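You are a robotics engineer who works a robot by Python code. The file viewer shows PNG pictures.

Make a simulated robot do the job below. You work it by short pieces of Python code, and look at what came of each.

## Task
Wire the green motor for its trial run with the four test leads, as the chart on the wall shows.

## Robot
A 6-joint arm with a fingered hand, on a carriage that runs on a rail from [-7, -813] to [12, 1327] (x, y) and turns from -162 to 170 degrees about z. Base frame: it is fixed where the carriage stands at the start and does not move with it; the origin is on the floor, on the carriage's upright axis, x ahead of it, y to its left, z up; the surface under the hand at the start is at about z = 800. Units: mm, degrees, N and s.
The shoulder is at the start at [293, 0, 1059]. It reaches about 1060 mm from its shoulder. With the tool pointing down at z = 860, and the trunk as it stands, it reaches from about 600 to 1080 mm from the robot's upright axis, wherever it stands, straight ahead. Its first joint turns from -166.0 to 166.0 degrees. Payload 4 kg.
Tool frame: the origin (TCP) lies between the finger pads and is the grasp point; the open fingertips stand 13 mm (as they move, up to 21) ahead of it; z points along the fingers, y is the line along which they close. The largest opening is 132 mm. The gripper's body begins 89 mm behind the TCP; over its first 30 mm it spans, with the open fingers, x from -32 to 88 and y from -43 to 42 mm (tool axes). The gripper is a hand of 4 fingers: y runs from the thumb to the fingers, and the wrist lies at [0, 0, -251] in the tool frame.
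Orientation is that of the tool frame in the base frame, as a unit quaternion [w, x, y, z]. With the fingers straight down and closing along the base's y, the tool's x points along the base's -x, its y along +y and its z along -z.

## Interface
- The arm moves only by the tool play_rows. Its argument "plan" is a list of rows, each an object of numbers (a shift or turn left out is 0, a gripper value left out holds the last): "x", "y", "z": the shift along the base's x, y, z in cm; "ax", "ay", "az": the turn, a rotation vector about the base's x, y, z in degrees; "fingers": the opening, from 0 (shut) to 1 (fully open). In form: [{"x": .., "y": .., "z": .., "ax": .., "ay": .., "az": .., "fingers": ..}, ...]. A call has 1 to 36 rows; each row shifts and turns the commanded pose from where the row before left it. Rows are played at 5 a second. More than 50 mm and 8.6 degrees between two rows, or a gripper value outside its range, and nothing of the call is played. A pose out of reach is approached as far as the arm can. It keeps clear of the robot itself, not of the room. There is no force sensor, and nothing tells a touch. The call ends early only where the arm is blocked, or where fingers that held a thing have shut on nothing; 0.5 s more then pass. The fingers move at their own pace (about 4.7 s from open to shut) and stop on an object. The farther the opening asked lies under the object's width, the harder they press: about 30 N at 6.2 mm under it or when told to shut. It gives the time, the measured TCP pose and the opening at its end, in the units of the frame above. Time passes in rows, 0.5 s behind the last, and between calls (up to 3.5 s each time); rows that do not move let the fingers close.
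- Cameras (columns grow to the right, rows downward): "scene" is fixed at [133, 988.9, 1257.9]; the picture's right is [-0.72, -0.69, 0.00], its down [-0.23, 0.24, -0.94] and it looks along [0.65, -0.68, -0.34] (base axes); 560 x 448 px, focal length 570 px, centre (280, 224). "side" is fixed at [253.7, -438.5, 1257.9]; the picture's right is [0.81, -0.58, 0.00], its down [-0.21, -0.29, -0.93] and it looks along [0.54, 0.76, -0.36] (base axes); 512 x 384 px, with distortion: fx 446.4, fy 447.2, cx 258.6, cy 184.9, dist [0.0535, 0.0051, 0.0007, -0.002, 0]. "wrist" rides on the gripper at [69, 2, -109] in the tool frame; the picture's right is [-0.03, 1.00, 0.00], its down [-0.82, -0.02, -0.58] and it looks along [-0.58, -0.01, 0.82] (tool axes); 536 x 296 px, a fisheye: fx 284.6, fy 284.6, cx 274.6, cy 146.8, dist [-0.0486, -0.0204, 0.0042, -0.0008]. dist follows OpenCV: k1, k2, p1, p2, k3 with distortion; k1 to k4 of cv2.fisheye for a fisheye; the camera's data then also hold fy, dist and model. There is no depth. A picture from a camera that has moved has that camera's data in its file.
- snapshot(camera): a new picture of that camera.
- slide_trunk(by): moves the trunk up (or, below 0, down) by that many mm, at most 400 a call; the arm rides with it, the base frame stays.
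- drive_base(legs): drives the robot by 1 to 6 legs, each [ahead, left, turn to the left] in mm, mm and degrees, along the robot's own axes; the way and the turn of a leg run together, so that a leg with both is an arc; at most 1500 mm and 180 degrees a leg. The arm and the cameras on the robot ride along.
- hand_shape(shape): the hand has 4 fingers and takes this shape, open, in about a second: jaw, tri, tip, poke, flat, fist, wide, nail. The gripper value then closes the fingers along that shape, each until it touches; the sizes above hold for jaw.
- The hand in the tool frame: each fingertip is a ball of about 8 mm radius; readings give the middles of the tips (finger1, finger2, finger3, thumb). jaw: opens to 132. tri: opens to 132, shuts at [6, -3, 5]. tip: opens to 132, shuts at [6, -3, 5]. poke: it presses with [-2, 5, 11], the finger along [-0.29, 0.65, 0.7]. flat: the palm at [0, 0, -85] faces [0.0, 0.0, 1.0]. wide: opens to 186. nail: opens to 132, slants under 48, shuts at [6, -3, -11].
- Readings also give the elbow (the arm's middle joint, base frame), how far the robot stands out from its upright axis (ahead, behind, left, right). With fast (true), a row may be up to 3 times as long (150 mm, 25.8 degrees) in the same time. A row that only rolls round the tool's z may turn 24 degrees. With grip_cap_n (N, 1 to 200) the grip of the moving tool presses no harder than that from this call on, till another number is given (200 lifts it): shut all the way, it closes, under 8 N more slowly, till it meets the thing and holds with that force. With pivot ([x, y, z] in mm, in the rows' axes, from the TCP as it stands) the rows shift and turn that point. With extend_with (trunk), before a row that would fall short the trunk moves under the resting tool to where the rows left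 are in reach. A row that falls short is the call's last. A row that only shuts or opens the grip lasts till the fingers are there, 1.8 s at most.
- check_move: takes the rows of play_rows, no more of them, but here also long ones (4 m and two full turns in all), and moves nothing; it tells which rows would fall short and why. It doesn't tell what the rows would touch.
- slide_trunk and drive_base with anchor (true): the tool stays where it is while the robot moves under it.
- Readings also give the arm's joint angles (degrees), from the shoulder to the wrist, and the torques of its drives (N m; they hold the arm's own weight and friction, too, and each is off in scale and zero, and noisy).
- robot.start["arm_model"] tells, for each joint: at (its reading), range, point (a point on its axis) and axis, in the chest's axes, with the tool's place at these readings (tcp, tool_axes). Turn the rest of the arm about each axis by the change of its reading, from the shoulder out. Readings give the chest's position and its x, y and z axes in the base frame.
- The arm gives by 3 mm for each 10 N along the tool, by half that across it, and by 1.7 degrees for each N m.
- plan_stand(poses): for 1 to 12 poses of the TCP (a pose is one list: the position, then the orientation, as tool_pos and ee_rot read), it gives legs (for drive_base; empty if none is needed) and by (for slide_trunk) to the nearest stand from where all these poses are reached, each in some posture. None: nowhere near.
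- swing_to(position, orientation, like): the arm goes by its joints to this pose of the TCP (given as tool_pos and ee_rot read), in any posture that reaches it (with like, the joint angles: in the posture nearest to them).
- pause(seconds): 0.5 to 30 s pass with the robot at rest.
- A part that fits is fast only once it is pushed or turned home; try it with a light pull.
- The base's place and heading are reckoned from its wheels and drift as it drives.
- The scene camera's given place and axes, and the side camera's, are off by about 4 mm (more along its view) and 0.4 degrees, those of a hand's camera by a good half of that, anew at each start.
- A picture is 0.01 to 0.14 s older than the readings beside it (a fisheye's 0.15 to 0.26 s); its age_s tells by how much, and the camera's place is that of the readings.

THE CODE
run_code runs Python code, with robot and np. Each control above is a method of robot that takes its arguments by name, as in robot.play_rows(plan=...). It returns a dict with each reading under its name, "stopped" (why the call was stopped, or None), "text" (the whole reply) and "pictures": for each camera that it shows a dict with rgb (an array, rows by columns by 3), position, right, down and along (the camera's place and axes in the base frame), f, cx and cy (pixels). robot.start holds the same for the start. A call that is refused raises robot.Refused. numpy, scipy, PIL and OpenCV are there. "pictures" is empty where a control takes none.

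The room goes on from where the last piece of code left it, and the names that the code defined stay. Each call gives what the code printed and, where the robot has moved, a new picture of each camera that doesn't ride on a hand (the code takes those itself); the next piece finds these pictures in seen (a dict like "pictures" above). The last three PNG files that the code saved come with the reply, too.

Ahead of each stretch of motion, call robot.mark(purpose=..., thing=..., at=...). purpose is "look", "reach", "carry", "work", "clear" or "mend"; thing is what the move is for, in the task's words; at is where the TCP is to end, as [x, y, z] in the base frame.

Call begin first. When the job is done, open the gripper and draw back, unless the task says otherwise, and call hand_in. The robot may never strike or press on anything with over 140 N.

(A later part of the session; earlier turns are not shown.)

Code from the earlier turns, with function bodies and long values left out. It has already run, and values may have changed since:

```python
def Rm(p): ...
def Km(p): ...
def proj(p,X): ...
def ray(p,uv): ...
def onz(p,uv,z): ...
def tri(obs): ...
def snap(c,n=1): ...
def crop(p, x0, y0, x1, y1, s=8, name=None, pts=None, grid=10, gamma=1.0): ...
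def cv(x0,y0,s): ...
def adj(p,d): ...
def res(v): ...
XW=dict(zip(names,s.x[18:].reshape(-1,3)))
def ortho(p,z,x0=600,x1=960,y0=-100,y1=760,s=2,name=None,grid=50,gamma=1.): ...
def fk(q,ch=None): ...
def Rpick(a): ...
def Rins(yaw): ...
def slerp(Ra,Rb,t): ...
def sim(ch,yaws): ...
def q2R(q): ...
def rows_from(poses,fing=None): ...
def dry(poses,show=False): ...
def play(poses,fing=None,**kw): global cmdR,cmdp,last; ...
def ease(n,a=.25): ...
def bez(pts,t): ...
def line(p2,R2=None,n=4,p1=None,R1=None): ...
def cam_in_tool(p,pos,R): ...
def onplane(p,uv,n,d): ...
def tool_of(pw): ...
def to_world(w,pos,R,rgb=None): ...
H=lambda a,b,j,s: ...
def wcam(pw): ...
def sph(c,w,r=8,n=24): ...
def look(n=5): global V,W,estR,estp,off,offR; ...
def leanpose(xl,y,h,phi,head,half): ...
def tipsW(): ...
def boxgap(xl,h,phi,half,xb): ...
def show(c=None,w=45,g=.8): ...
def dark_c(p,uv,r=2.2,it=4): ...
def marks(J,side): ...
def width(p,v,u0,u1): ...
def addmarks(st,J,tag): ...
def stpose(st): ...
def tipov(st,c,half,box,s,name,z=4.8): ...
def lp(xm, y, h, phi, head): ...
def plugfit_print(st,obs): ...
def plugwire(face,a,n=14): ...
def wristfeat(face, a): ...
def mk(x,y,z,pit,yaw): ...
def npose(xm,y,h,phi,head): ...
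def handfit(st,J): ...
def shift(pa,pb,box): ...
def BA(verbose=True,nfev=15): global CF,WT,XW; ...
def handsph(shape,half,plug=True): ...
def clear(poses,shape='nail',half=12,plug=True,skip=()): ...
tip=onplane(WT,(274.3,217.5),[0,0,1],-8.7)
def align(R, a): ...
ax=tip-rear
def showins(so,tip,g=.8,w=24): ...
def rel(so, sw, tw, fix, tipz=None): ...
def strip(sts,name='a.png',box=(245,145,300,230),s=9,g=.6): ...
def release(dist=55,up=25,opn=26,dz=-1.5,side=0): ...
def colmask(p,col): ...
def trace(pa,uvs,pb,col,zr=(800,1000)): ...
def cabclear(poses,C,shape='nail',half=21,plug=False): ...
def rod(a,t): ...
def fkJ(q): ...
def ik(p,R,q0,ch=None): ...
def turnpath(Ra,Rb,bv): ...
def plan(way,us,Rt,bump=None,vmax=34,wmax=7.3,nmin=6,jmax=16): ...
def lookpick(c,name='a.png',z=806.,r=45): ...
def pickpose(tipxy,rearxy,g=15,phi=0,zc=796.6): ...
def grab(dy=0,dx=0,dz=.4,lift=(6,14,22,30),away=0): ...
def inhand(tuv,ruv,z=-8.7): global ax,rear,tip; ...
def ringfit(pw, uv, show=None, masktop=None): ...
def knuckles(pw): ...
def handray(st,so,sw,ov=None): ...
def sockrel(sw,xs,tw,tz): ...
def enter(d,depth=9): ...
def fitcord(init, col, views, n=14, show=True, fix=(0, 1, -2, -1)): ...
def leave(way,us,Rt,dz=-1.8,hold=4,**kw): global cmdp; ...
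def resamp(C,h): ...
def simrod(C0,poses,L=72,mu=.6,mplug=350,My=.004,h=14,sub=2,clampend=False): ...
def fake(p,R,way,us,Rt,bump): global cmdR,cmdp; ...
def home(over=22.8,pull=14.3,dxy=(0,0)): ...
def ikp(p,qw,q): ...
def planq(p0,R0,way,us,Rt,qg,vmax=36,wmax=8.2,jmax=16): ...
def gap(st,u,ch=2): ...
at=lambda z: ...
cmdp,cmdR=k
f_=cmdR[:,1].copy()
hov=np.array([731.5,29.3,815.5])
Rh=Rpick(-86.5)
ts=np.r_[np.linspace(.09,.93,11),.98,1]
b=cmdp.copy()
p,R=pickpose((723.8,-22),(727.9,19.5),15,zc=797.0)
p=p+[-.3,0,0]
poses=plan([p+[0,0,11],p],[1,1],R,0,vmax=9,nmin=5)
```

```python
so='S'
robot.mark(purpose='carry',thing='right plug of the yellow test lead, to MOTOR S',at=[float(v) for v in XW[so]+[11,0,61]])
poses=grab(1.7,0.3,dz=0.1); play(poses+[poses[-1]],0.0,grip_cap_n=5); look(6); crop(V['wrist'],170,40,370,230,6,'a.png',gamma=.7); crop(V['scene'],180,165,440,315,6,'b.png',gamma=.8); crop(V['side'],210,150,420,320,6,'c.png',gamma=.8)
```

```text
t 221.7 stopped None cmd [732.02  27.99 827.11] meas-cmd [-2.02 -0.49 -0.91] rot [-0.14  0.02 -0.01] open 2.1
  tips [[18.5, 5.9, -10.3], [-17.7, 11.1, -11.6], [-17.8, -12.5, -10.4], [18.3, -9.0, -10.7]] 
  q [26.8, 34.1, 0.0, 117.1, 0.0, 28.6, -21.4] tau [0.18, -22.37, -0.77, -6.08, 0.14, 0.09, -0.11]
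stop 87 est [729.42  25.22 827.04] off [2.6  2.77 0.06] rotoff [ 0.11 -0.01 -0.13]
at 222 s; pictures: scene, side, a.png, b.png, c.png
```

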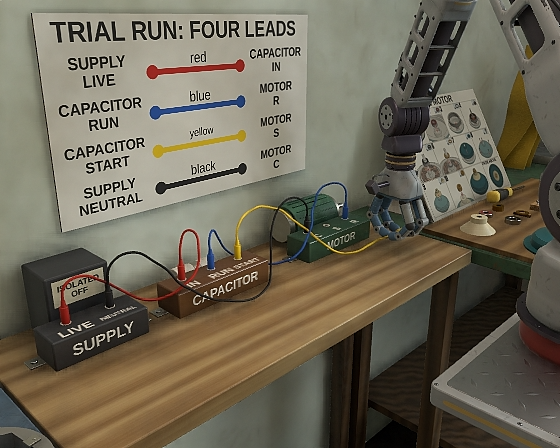

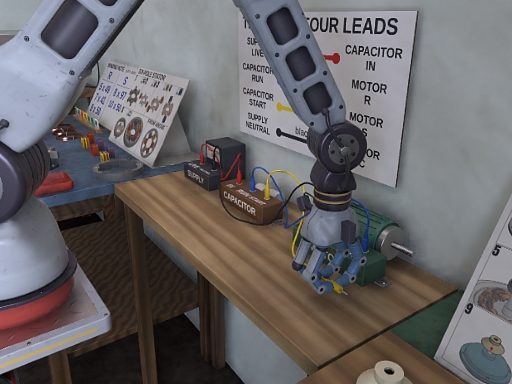

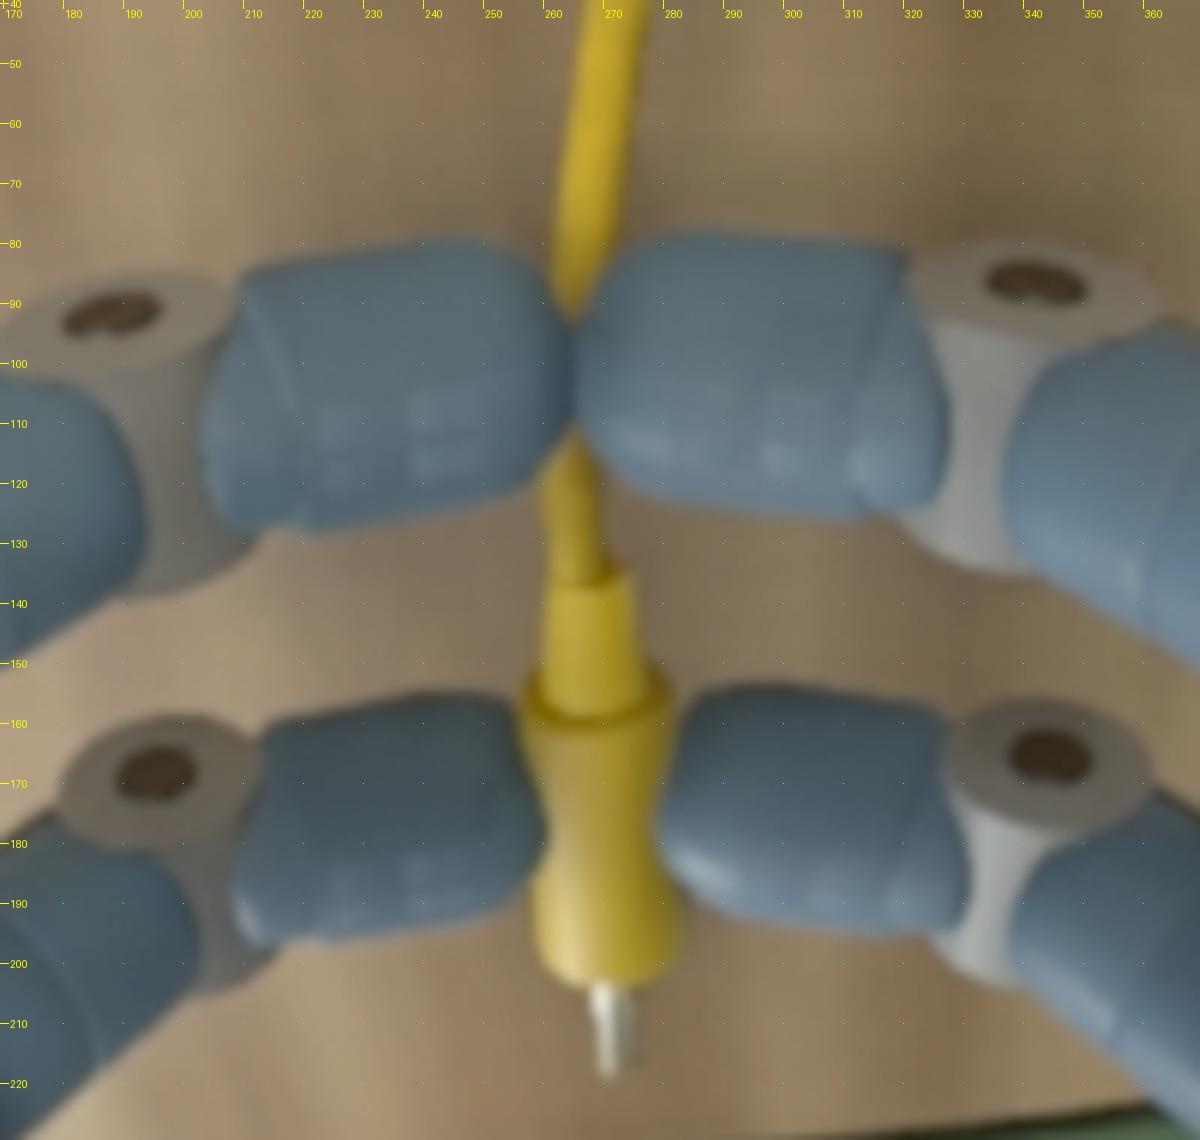

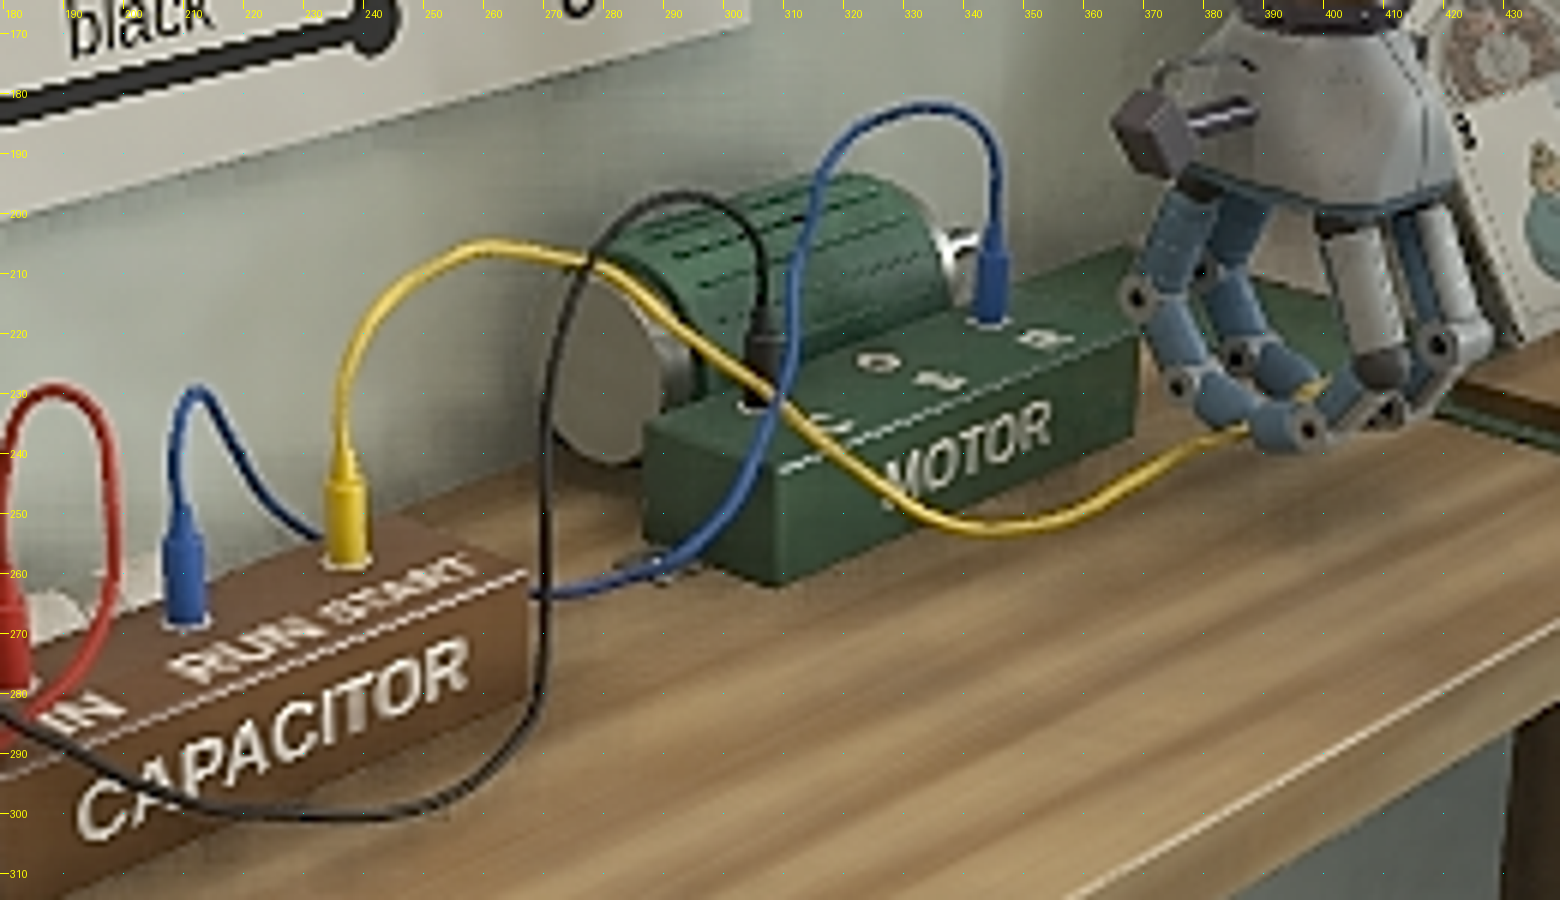

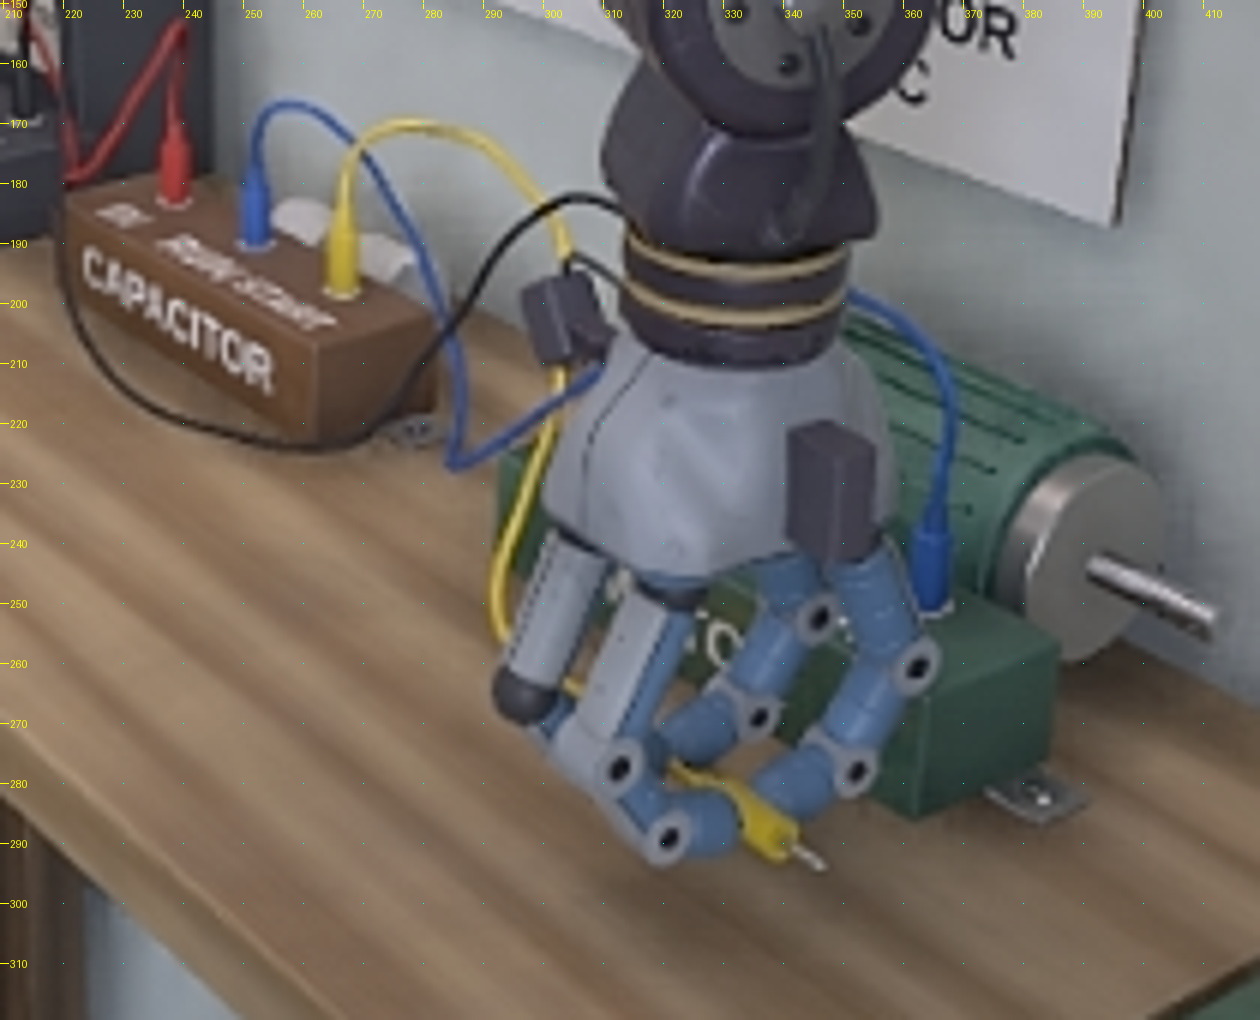

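```python
inhand((272,218.3),(268.8,156))
PL={k:np.array([XW[k],XW[k]+[0,0,15],XW[k]+[0,0,30]]) for k in ('C','R')}
for yaw in (2,5,8):
    Rt=align(Rins(yaw),ax); tgt=XW[so]+[0,0,9]-Rt@(tip+[0,0,-1.3])+[3.4,-.6,1.5]
    poses=plan([[738,66,868],[790,102,902],tgt],[.35,.82,1],Rt); print(yaw,tgt); rows=dry(poses); clear(poses)
    for k in PL: cabclear(poses+[(tgt-[2.5,0,27],Rt)],PL[k],half=11); cabclear([(tgt-[2.5,0,27],Rt)],PL[k],half=18)
```

```text
tip [-51.66  -0.43  -8.7 ] rear [-9.03 -0.72 -8.7 ]
bump 0.4
2 [857.96 109.52 907.05]
rows 20 maxstep mm 18.9 deg 7.0 jstep [ 4.  3.  2. 14.  7. 12.] margin [121.  66.   5.  11.  17.  68.] end [ 25.  52. 136. 153.  98. -94.]
clear 25.0mot7 30.0mot6 35.0mot5 39.4tab51 41.4tab76 42.7tab76 43.9tab76 45.1tab76 46.4tab76 47.7tab76 49.3tab76 51.1tab76 52.9tab76 50.4mot78 40.6mot76 27.0mot76 15.1mot76 14.3mot76 14.5mot76 10.3cyl78
cord [128, 133, 136, 136, 135, 135, 135, 134, 131, 128, 123, 115, 108, 100, 91, 77, 58, 40, 27, 22, 19]
cord [14]
cord [47, 50, 56, 62, 68, 72, 75, 78, 81, 83, 83, 81, 76, 71, 64, 54, 43, 31, 22, 17, 14]
cord [10]
bump 0.4
5 [857.97 110.04 907.05]
rows 20 maxstep mm 18.8 deg 6.9 jstep [ 4.  3.  2. 13.  7. 12.] margin [120.  66.   6.  16.  19.  70.] end [ 27.  52. 135. 148.  96. -94.]
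clear 25.0mot7 29.8mot6 34.8mot5 39.1tab51 40.8tab76 42.0tab76 43.2tab76 44.5tab76 45.7tab76 47.1tab76 48.8tab76 50.6tab76 52.5tab76 50.0mot78 40.0mot76 26.5mot76 15.0mot76 14.3mot76 14.5mot76 10.3cyl78
cord [128, 133, 136, 136, 135, 135, 135, 134, 132, 129, 124, 116, 109, 101, 93, 78, 60, 41, 28, 23, 21]
cord [15]
cord [47, 50, 55, 61, 68, 72, 75, 78, 81, 83, 83, 80, 75, 69, 63, 53, 42, 30, 20, 16, 12]
cord [8]
bump 0.4
8 [857.95 110.57 907.05]
rows 20 maxstep mm 18.9 deg 6.8 jstep [ 3.  3.  2. 13.  7. 12.] margin [120.  66.   8.  21.  20.  71.] end [ 29.  52. 134. 143.  95. -93.]
clear 24.9mot7 29.7mot6 34.6mot5 38.8tab51 40.3tab76 41.4tab76 42.6tab76 43.8tab76 45.1tab76 46.5tab76 48.2tab76 50.1tab76 52.2tab76 49.7mot78 39.5mot76 26.1mot76 14.8mot76 14.3mot76 14.5mot76 10.3cyl78
cord [128, 133, 136, 136, 135, 135, 135, 134, 132, 129, 125, 118, 110, 102, 94, 80, 61, 42, 29, 25, 22]
cord [17]
cord [47, 50, 55, 61, 67, 72, 75, 78, 81, 82, 82, 79, 74, 68, 61, 51, 40, 28, 18, 14, 10]
cord [6]
at 222 s; pictures: none, as the robot has not moved
```

```python
yaw=3
Rt=align(Rins(yaw),ax); tgt=XW[so]+[0,0,9]-Rt@(tip+[0,0,-1.3])+[3.4,-.6,1.5]
poses=plan([[738,66,868],[790,104,902],tgt],[.35,.82,1],Rt); rows=dry(poses)
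r=robot.check_move(plan=rows); print(r['text'])
if 'every row' in r['text']:
    robot.mark(purpose='carry',thing='right plug of the yellow test lead, to MOTOR S',at=tgt.tolist())
    play(poses+[poses[-1]]*2,0.0,grip_cap_n=20); look(8); showins(so,tip,g=.6); crop(V['wrist'],0,0,536,296,2,'c.png',grid=0,gamma=.8)
```

```text
bump 0.4
rows 20 maxstep mm 18.8 deg 6.9 jstep [ 4.  3.  2. 13.  7. 12.] margin [121.  66.   5.  13.  18.  68.] end [ 26.  52. 136. 151.  97. -94.]
every row is in reach
fingertips at the last pose, as now bent (base frame): [[847.0, 102.0, 924.0], [847.0, 97.0, 888.0], [845.0, 120.0, 888.0], [847.0, 117.0, 924.0]]
t 226.2 stopped None cmd [857.96 109.69 907.05] meas-cmd [-0.86 -2.09 -1.95] rot [ 0.18  0.32 -0.  ] open 0.5
  tips [[18.2, 4.8, -10.3], [-18.5, 10.3, -11.8], [-17.7, -10.7, -11.6], [17.8, -6.7, -11.1]] 
  q [26.0, 52.6, 0.0, 135.7, 150.7, 97.0, -93.6] tau [-0.6, -23.29, 0.06, -0.95, 0.12, 1.23, -0.1]
stop 88 est [856.01 109.04 904.29] off [1.95 0.65 2.76] rotoff [-0.21 -0.34  0.21]
scene origin 302 193
side origin 316 206
tip-socket by readings [ 2.44 -0.96  7.8 ]
at 226 s; pictures: scene, side, a.png, b.png, c.png
```

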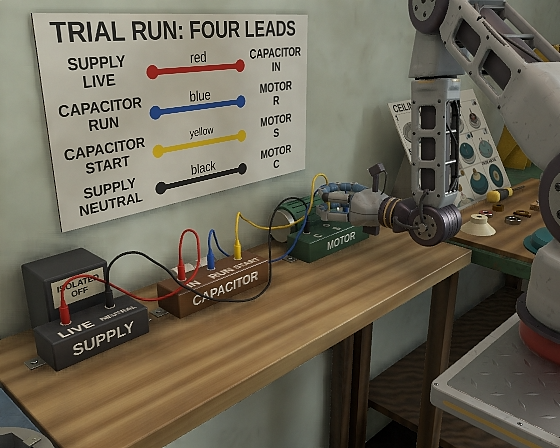

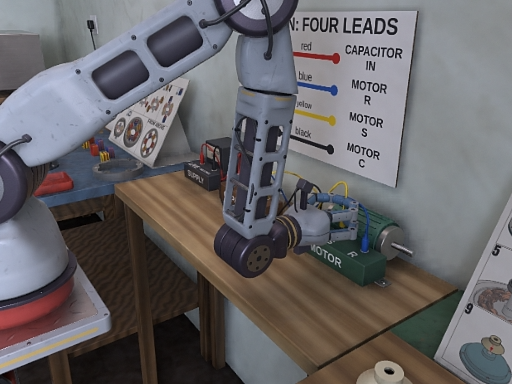

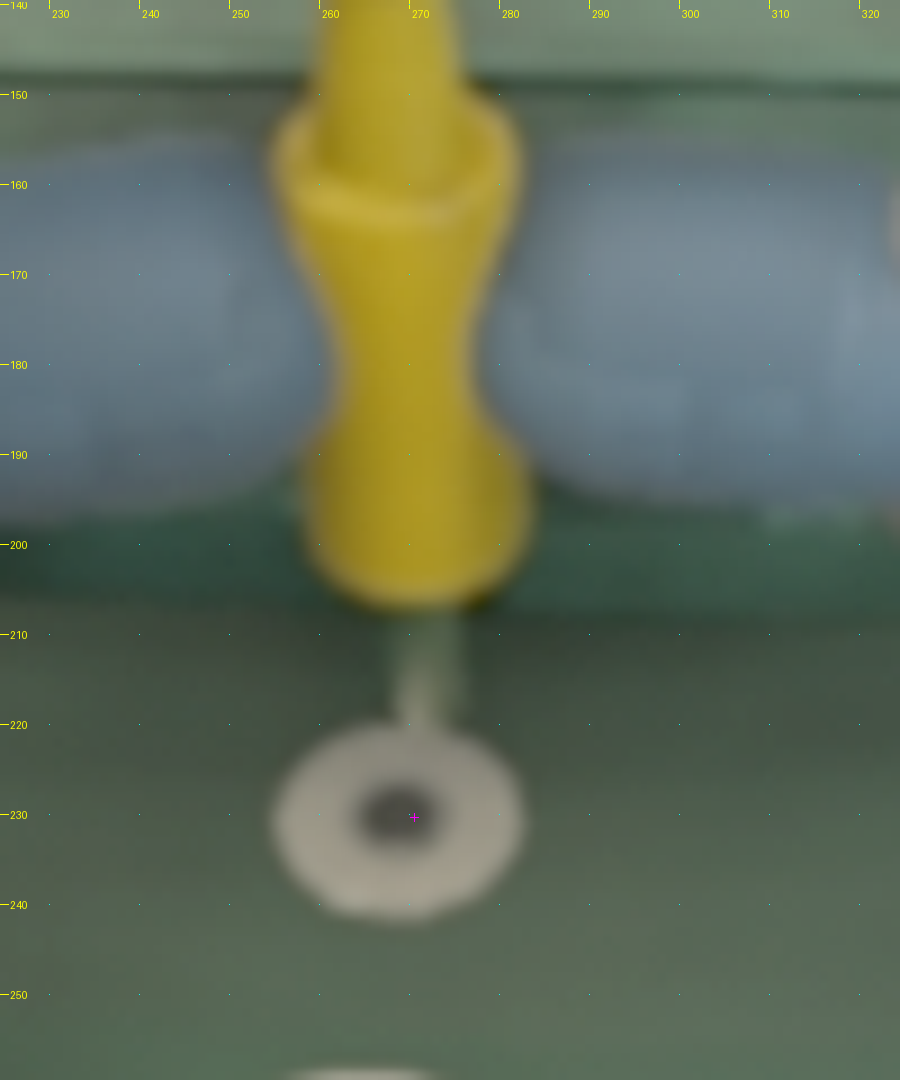

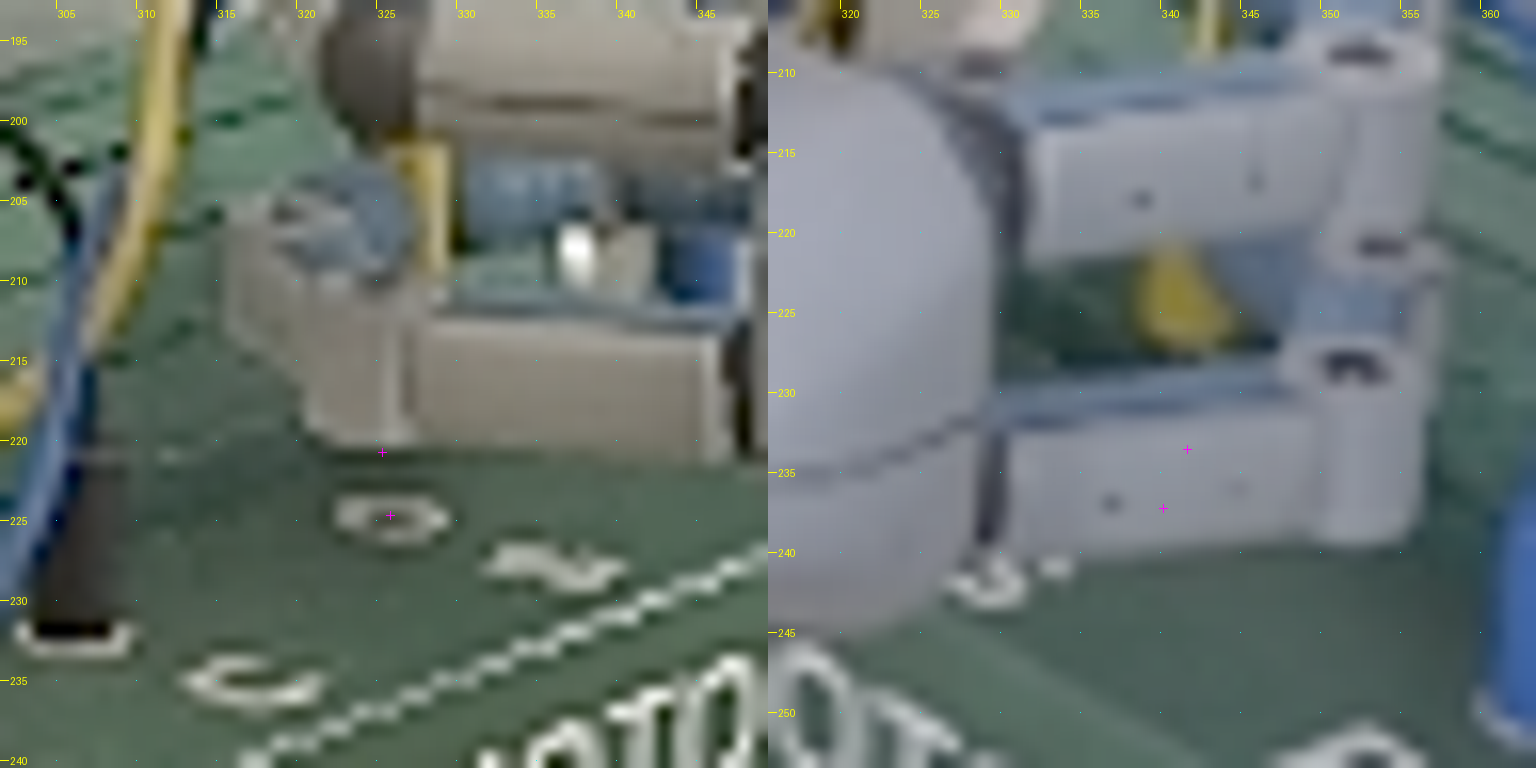

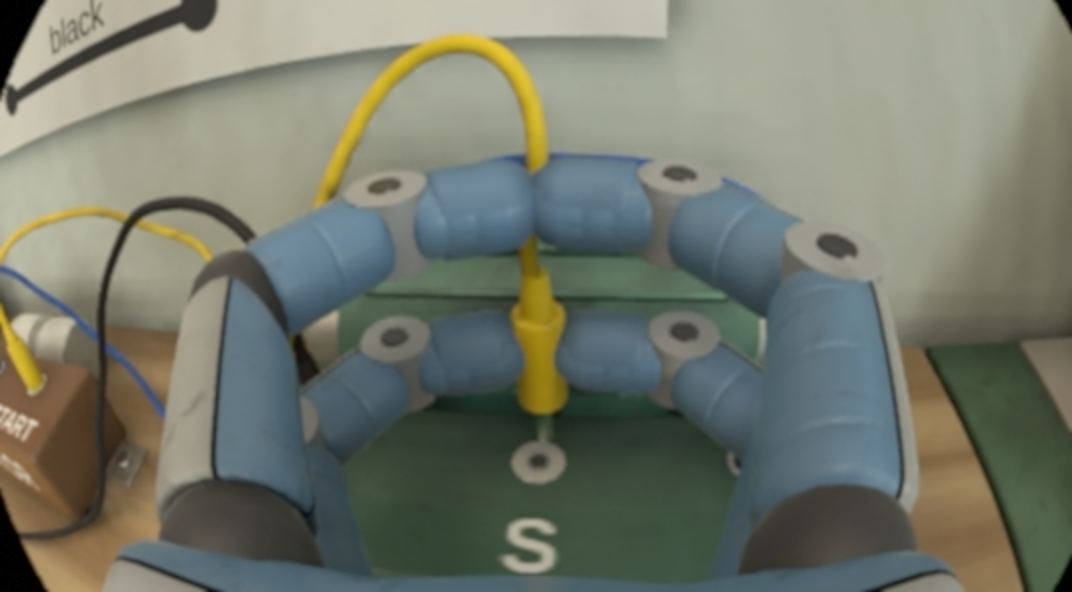

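```python
x,e_=ringfit(V['wrist'],(268.8,230.7),masktop=223); sw=proj(WT,x[:3])[0]; print(x,sw,dark_c(V['wrist'],(269,230.5),7))
strip([86,87,88],'a.png',(245,125,300,230),9,g=.5)
handray(88,so,sw); print('by cmd',XW[so][2]-cmdp[2]+.9)
print(onplane(WT,(272,221.7),[1,0,0],-51.2))
d=sockrel(sw,-60,(272,221.7),-11.3)
```

```text
[-65.71  -2.71  -6.37   1.19] [268.79 230.56] [268.73 230.01]
scene socket x in tool [-60.52 -57.93 -55.36 -59.31 -57.61] miss [0.22 2.   0.07 0.32 0.79]
side socket x in tool [-60.95 -61.04 -60.74 -59.98 -59.71] miss [0.14 0.17 0.48 0.08 0.15]
by cmd -61.253217799349706
[-51.2   -0.41 -11.52]
socket [-60.    -2.45 -10.8 ] tip [-51.46  -0.41 -11.3 ] tip-socket [-0.39 -2.12  8.52]
at 226 s; pictures: a.png
```

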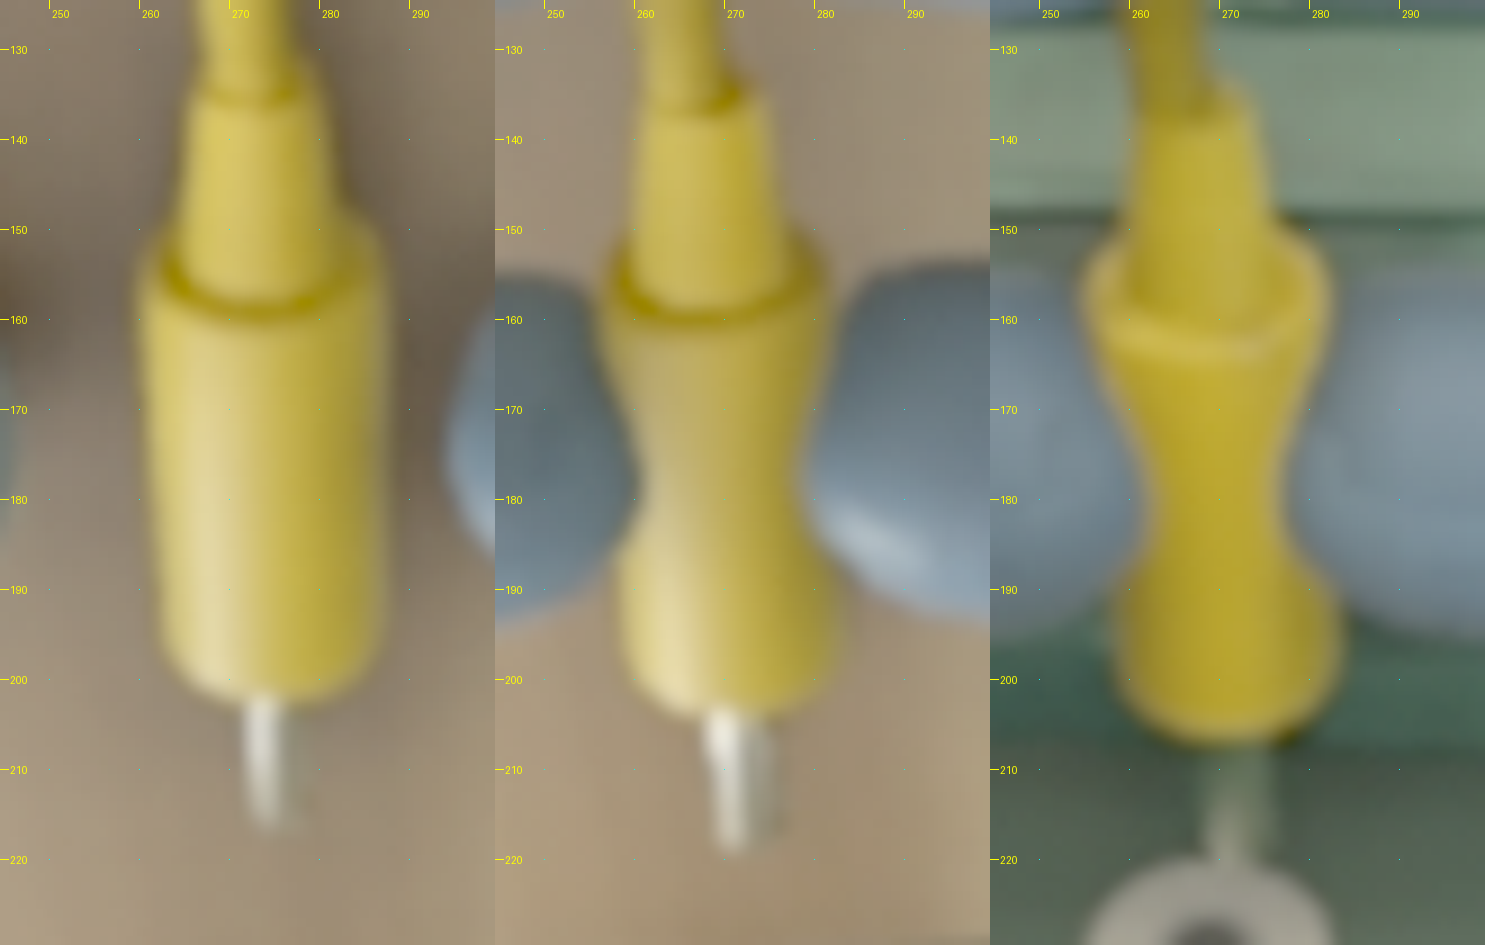

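```python
d=sockrel(sw,-60.4,(272,221.6),-11.1); d[2]+=.5; ztop=cmdp[2]-d[2]
robot.mark(purpose='carry',thing='right plug of the yellow test lead, into MOTOR S',at=[float(cmdp[0]-d[0]),float(cmdp[1]-d[1]),float(ztop-16.5)])
play(enter(d+[.3,-.1,0])); look(6); strip([88,89],box=(245,140,305,245),g=.5)
```

```text
socket [-60.4   -2.47 -10.49] tip [-51.62  -0.42 -11.1 ] tip-socket [-0.5  -2.14  8.77]
t 227.7 stopped None cmd [858.16 111.93 888.78] meas-cmd [-1.26 -0.33 -0.38] rot [ 0.1   0.32 -0.08] open 0.4
  tips [[18.2, 4.8, -10.3], [-18.5, 10.3, -11.8], [-17.7, -10.7, -11.6], [17.8, -6.7, -11.1]] 
  q [25.6, 55.4, 0.0, 134.7, 151.0, 98.6, -94.5] tau [-0.52, -21.54, -0.54, 0.23, -0.15, 0.51, 0.05]
stop 89 est [856.27 111.34 886.  ] off [1.89 0.59 2.79] rotoff [-0.15 -0.44  0.07]
at 228 s; pictures: scene, side, a.png
```

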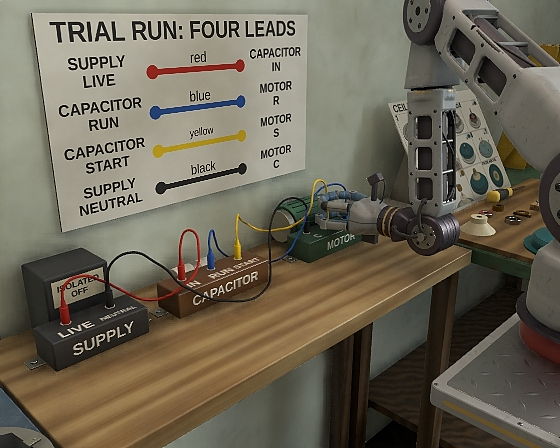

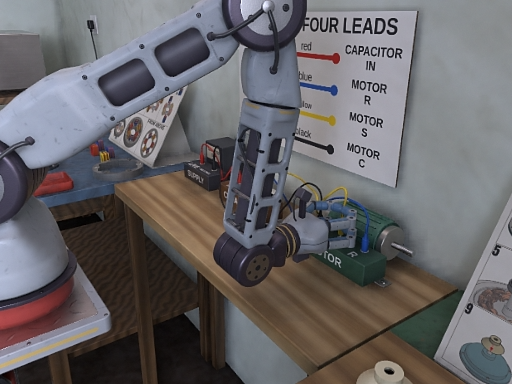

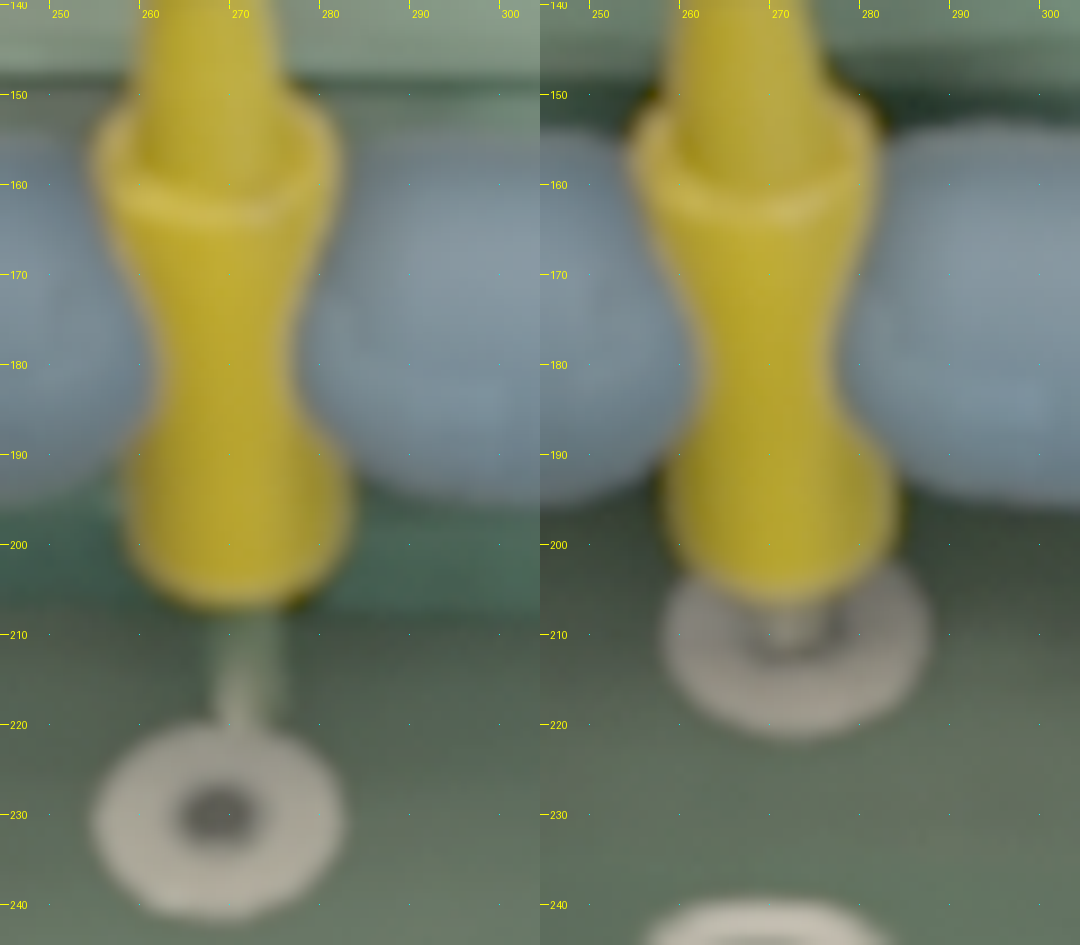

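```python
robot.mark(purpose='work',thing='yellow plug in MOTOR S: press home and try with a light pull',at=[float(cmdp[0]),float(cmdp[1]),float(ztop-16.5)])
home(over=23.3,pull=15.2,dxy=(0,-0.6)); print([[float(x) for x in gap(s,271)] for s in (52,53,90,91)])
```

```text
t 229.2 stopped None cmd [858.16 111.33 874.48] meas-cmd [-1.16 -1.93  3.22] rot [ 0.18  0.16 -0.16] open 0.6
  tips [[18.2, 4.8, -10.3], [-18.5, 10.3, -11.8], [-17.7, -10.7, -11.6], [17.8, -6.7, -11.1]] 
  q [25.6, 57.2, 0.0, 133.7, 150.9, 99.4, -94.8] tau [-1.02, -16.02, -0.32, 1.17, 0.19, -2.6, -0.07]
stop 90 est [858.75 112.38 877.28] off [-0.59 -1.05 -2.8 ] rotoff [-0.2   0.02  0.13]
t 230.1 stopped None cmd [858.16 111.33 882.58] meas-cmd [-1.26 -1.53 -3.48] rot [ 0.18  0.32 -0.  ] open 0.6
  tips [[18.2, 4.8, -10.3], [-18.5, 10.3, -11.8], [-17.7, -10.7, -11.6], [17.8, -6.7, -11.1]] 
  q [25.6, 56.8, 0.0, 134.0, 150.9, 99.2, -94.7] tau [-1.86, -25.28, -0.25, -1.23, -0.43, 1.66, -0.1]
stop 91 est [857.52 112.03 879.2 ] off [ 0.64 -0.7   3.38] rotoff [-0.14 -0.33  0.17]
hand moved under pull (px) (array([0.78, 1.31]), 0.999)
[[205.6, 209.1, 3.44], [206.3, 209.9, 3.58], [205.9, 209.0, 3.12], [207.0, 210.3, 3.38]]
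at 230 s; pictures: scene, side, a.png, c.png
```

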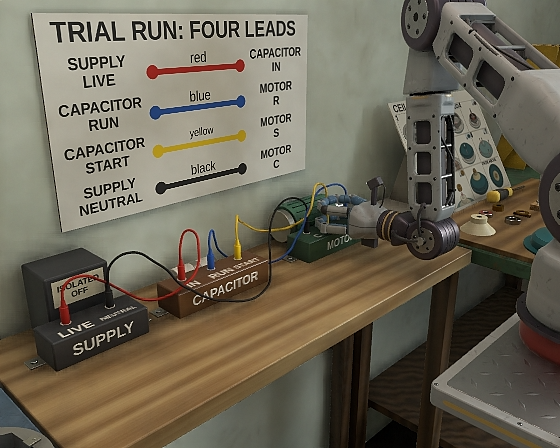

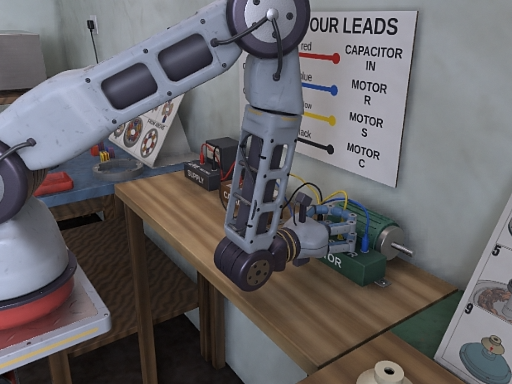

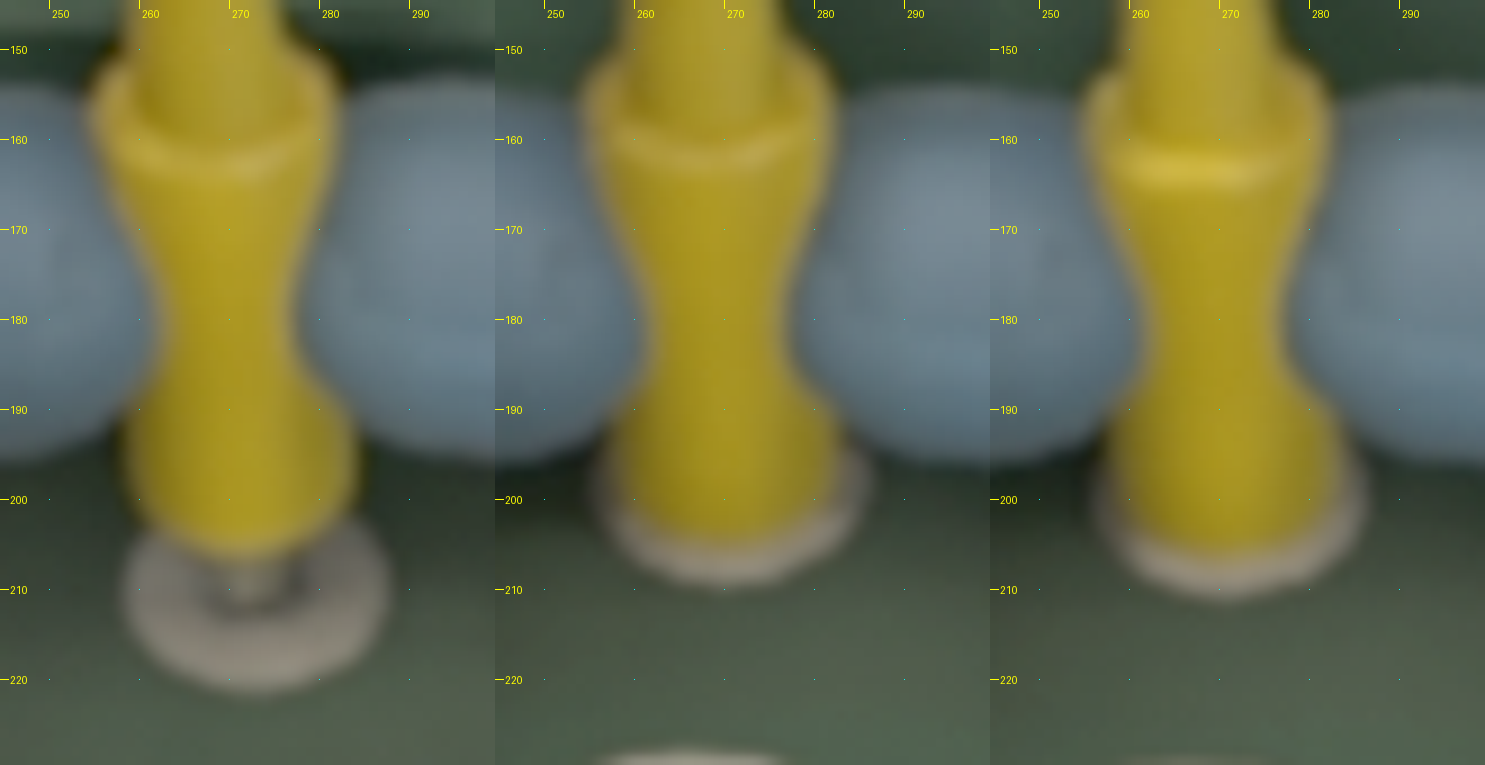

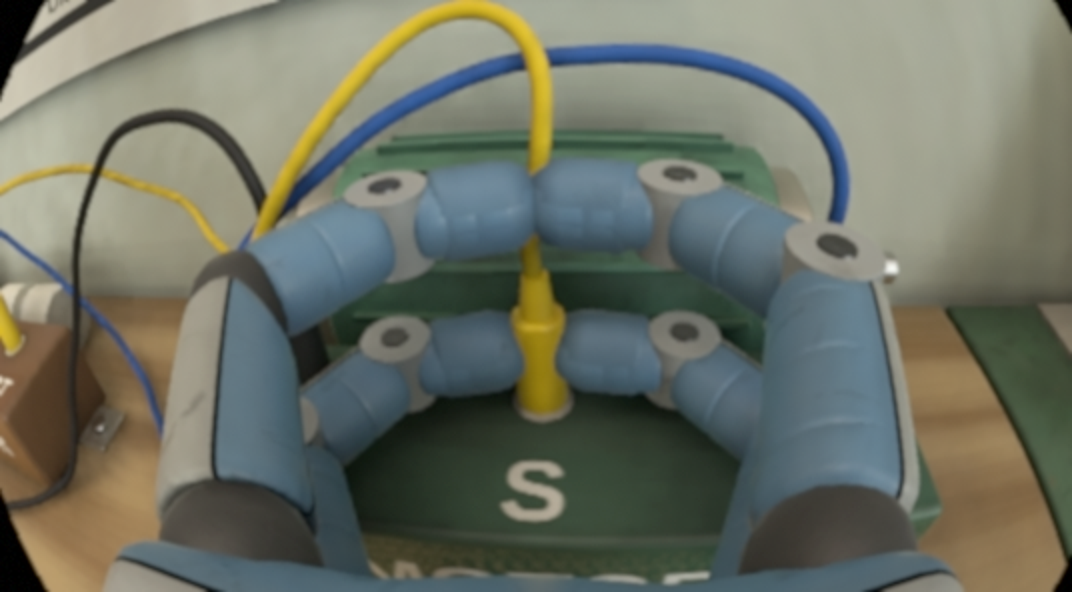

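```python
e=np.array([795,105,890.]); fin=np.array([735,60,935.]); Rf=Rins(24)
poses=leave([e,fin],[.12,1],Rf,dz=-2.4,bump=0,vmax=24)
rows=dry(poses,True); clear(poses,half=19,plug=False)
for k in PL: cabclear(poses,PL[k],half=18)
r=robot.check_move(plan=rows); print(r['text'])
if 'every row' in r['text']:
    robot.mark(purpose='clear',thing='yellow plug in MOTOR S',at=fin.tolist())
    i=next(i for i,(p,R) in enumerate(poses) if p[0]<790)
    play(poses+[poses[-1]]*2,{0:19.5/132,i:48/132}); look(10)
    crop(V['wrist'],0,0,536,296,3,'a.png',grid=0,gamma=.8); crop(V['scene'],20,165,400,380,4,'b.png',gamma=.75,grid=0)
```

```text
rows 14 maxstep mm 20.5 deg 4.3 jstep [5. 2. 2. 8. 4. 3.] margin [110.  61.   5.  13.  12.  70.] end [ 54.  48. 136. 102.  91. -93.]
[858. 111. 880.] [ 1.    0.05 -0.  ] [-0.    0.01 -1.  ] [ 26.  57. 134. 151.  99. -95.]
[858. 111. 880.] [ 1.    0.05 -0.  ] [-0.    0.01 -1.  ] [ 26.  57. 134. 151.  99. -95.]
[858. 111. 880.] [ 1.    0.05 -0.  ] [-0.    0.01 -1.  ] [ 26.  57. 134. 151.  99. -95.]
[858. 111. 880.] [ 1.    0.05 -0.  ] [-0.    0.01 -1.  ] [ 26.  57. 134. 151.  99. -95.]
[853. 111. 880.] [1.   0.05 0.  ] [-0.    0.01 -1.  ] [ 26.  57. 135. 151. 100. -95.]
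[838. 111. 881.] [1.   0.06 0.  ] [-0.    0.01 -1.  ] [ 27.  57. 136. 149. 101. -96.]
[819. 109. 884.] [1.   0.07 0.  ] [-0.    0.01 -1.  ] [ 30.  57. 139. 145. 103. -98.]
[799. 106. 889.] [1.   0.09 0.  ] [-0.    0.01 -1.  ] [  33.   56.  141.  141.  103. -100.]
[781. 100. 896.] [0.99 0.13 0.  ] [-0.    0.01 -1.  ] [  37.   55.  142.  134.  102. -102.]
[766.  91. 905.] [0.98 0.19 0.  ] [-0.  0. -1.] [  42.   54.  142.  126.   99. -102.]
[754.  81. 914.] [0.96 0.26 0.  ] [-0.  0. -1.] [  47.   52.  140.  117.   96. -100.]
[744.  71. 925.] [0.94 0.33 0.  ] [-0.  0. -1.] [ 51.  50. 138. 109.  93. -97.]
[737.  63. 932.] [0.92 0.39 0.  ] [-0.  0. -1.] [ 53.  48. 136. 104.  91. -95.]
[735.  60. 935.] [0.91 0.41 0.  ] [-0. -0. -1.] [ 54.  48. 136. 102.  91. -93.]
clear 7.6cyl34 7.6cyl34 7.6cyl34 7.6cyl34 9.3mot44 11.4mot41 14.5mot39 23.4mot34 38.9mot34 54.5mot34 65.2tab71 75.3tab71 82.9tab71 85.7tab68
cord [12, 12, 12, 12, 14, 24, 41, 61, 82, 102, 121, 140, 153, 157]
cord [9, 9, 9, 9, 12, 19, 33, 50, 65, 77, 88, 99, 107, 110]
every row is in reach
fingertips at the last pose, as now bent (base frame): [[726.0, 50.0, 951.0], [727.0, 45.0, 915.0], [719.0, 64.0, 916.0], [721.0, 61.0, 952.0]]
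t 233.5 stopped None cmd [735.  60. 935.] meas-cmd [ 0.1 -2.6 -2.1] rot [ 0.16  0.03 -0.33] open 48.5
  tips [[17.8, 32.0, -10.7], [-17.3, 32.5, -10.0], [-18.8, -32.0, -11.2], [17.8, -32.3, -10.7]] 
  q [54.1, 48.2, 0.0, 135.5, 101.9, 90.8, -93.4] tau [-0.13, -21.61, -0.84, -0.69, 0.08, 1.19, -0.08]
stop 92 est [734.93  59.28 932.54] off [0.07 0.72 2.46] rotoff [-0.23 -0.08  0.26]
at 234 s; pictures: scene, side, a.png, b.png
```

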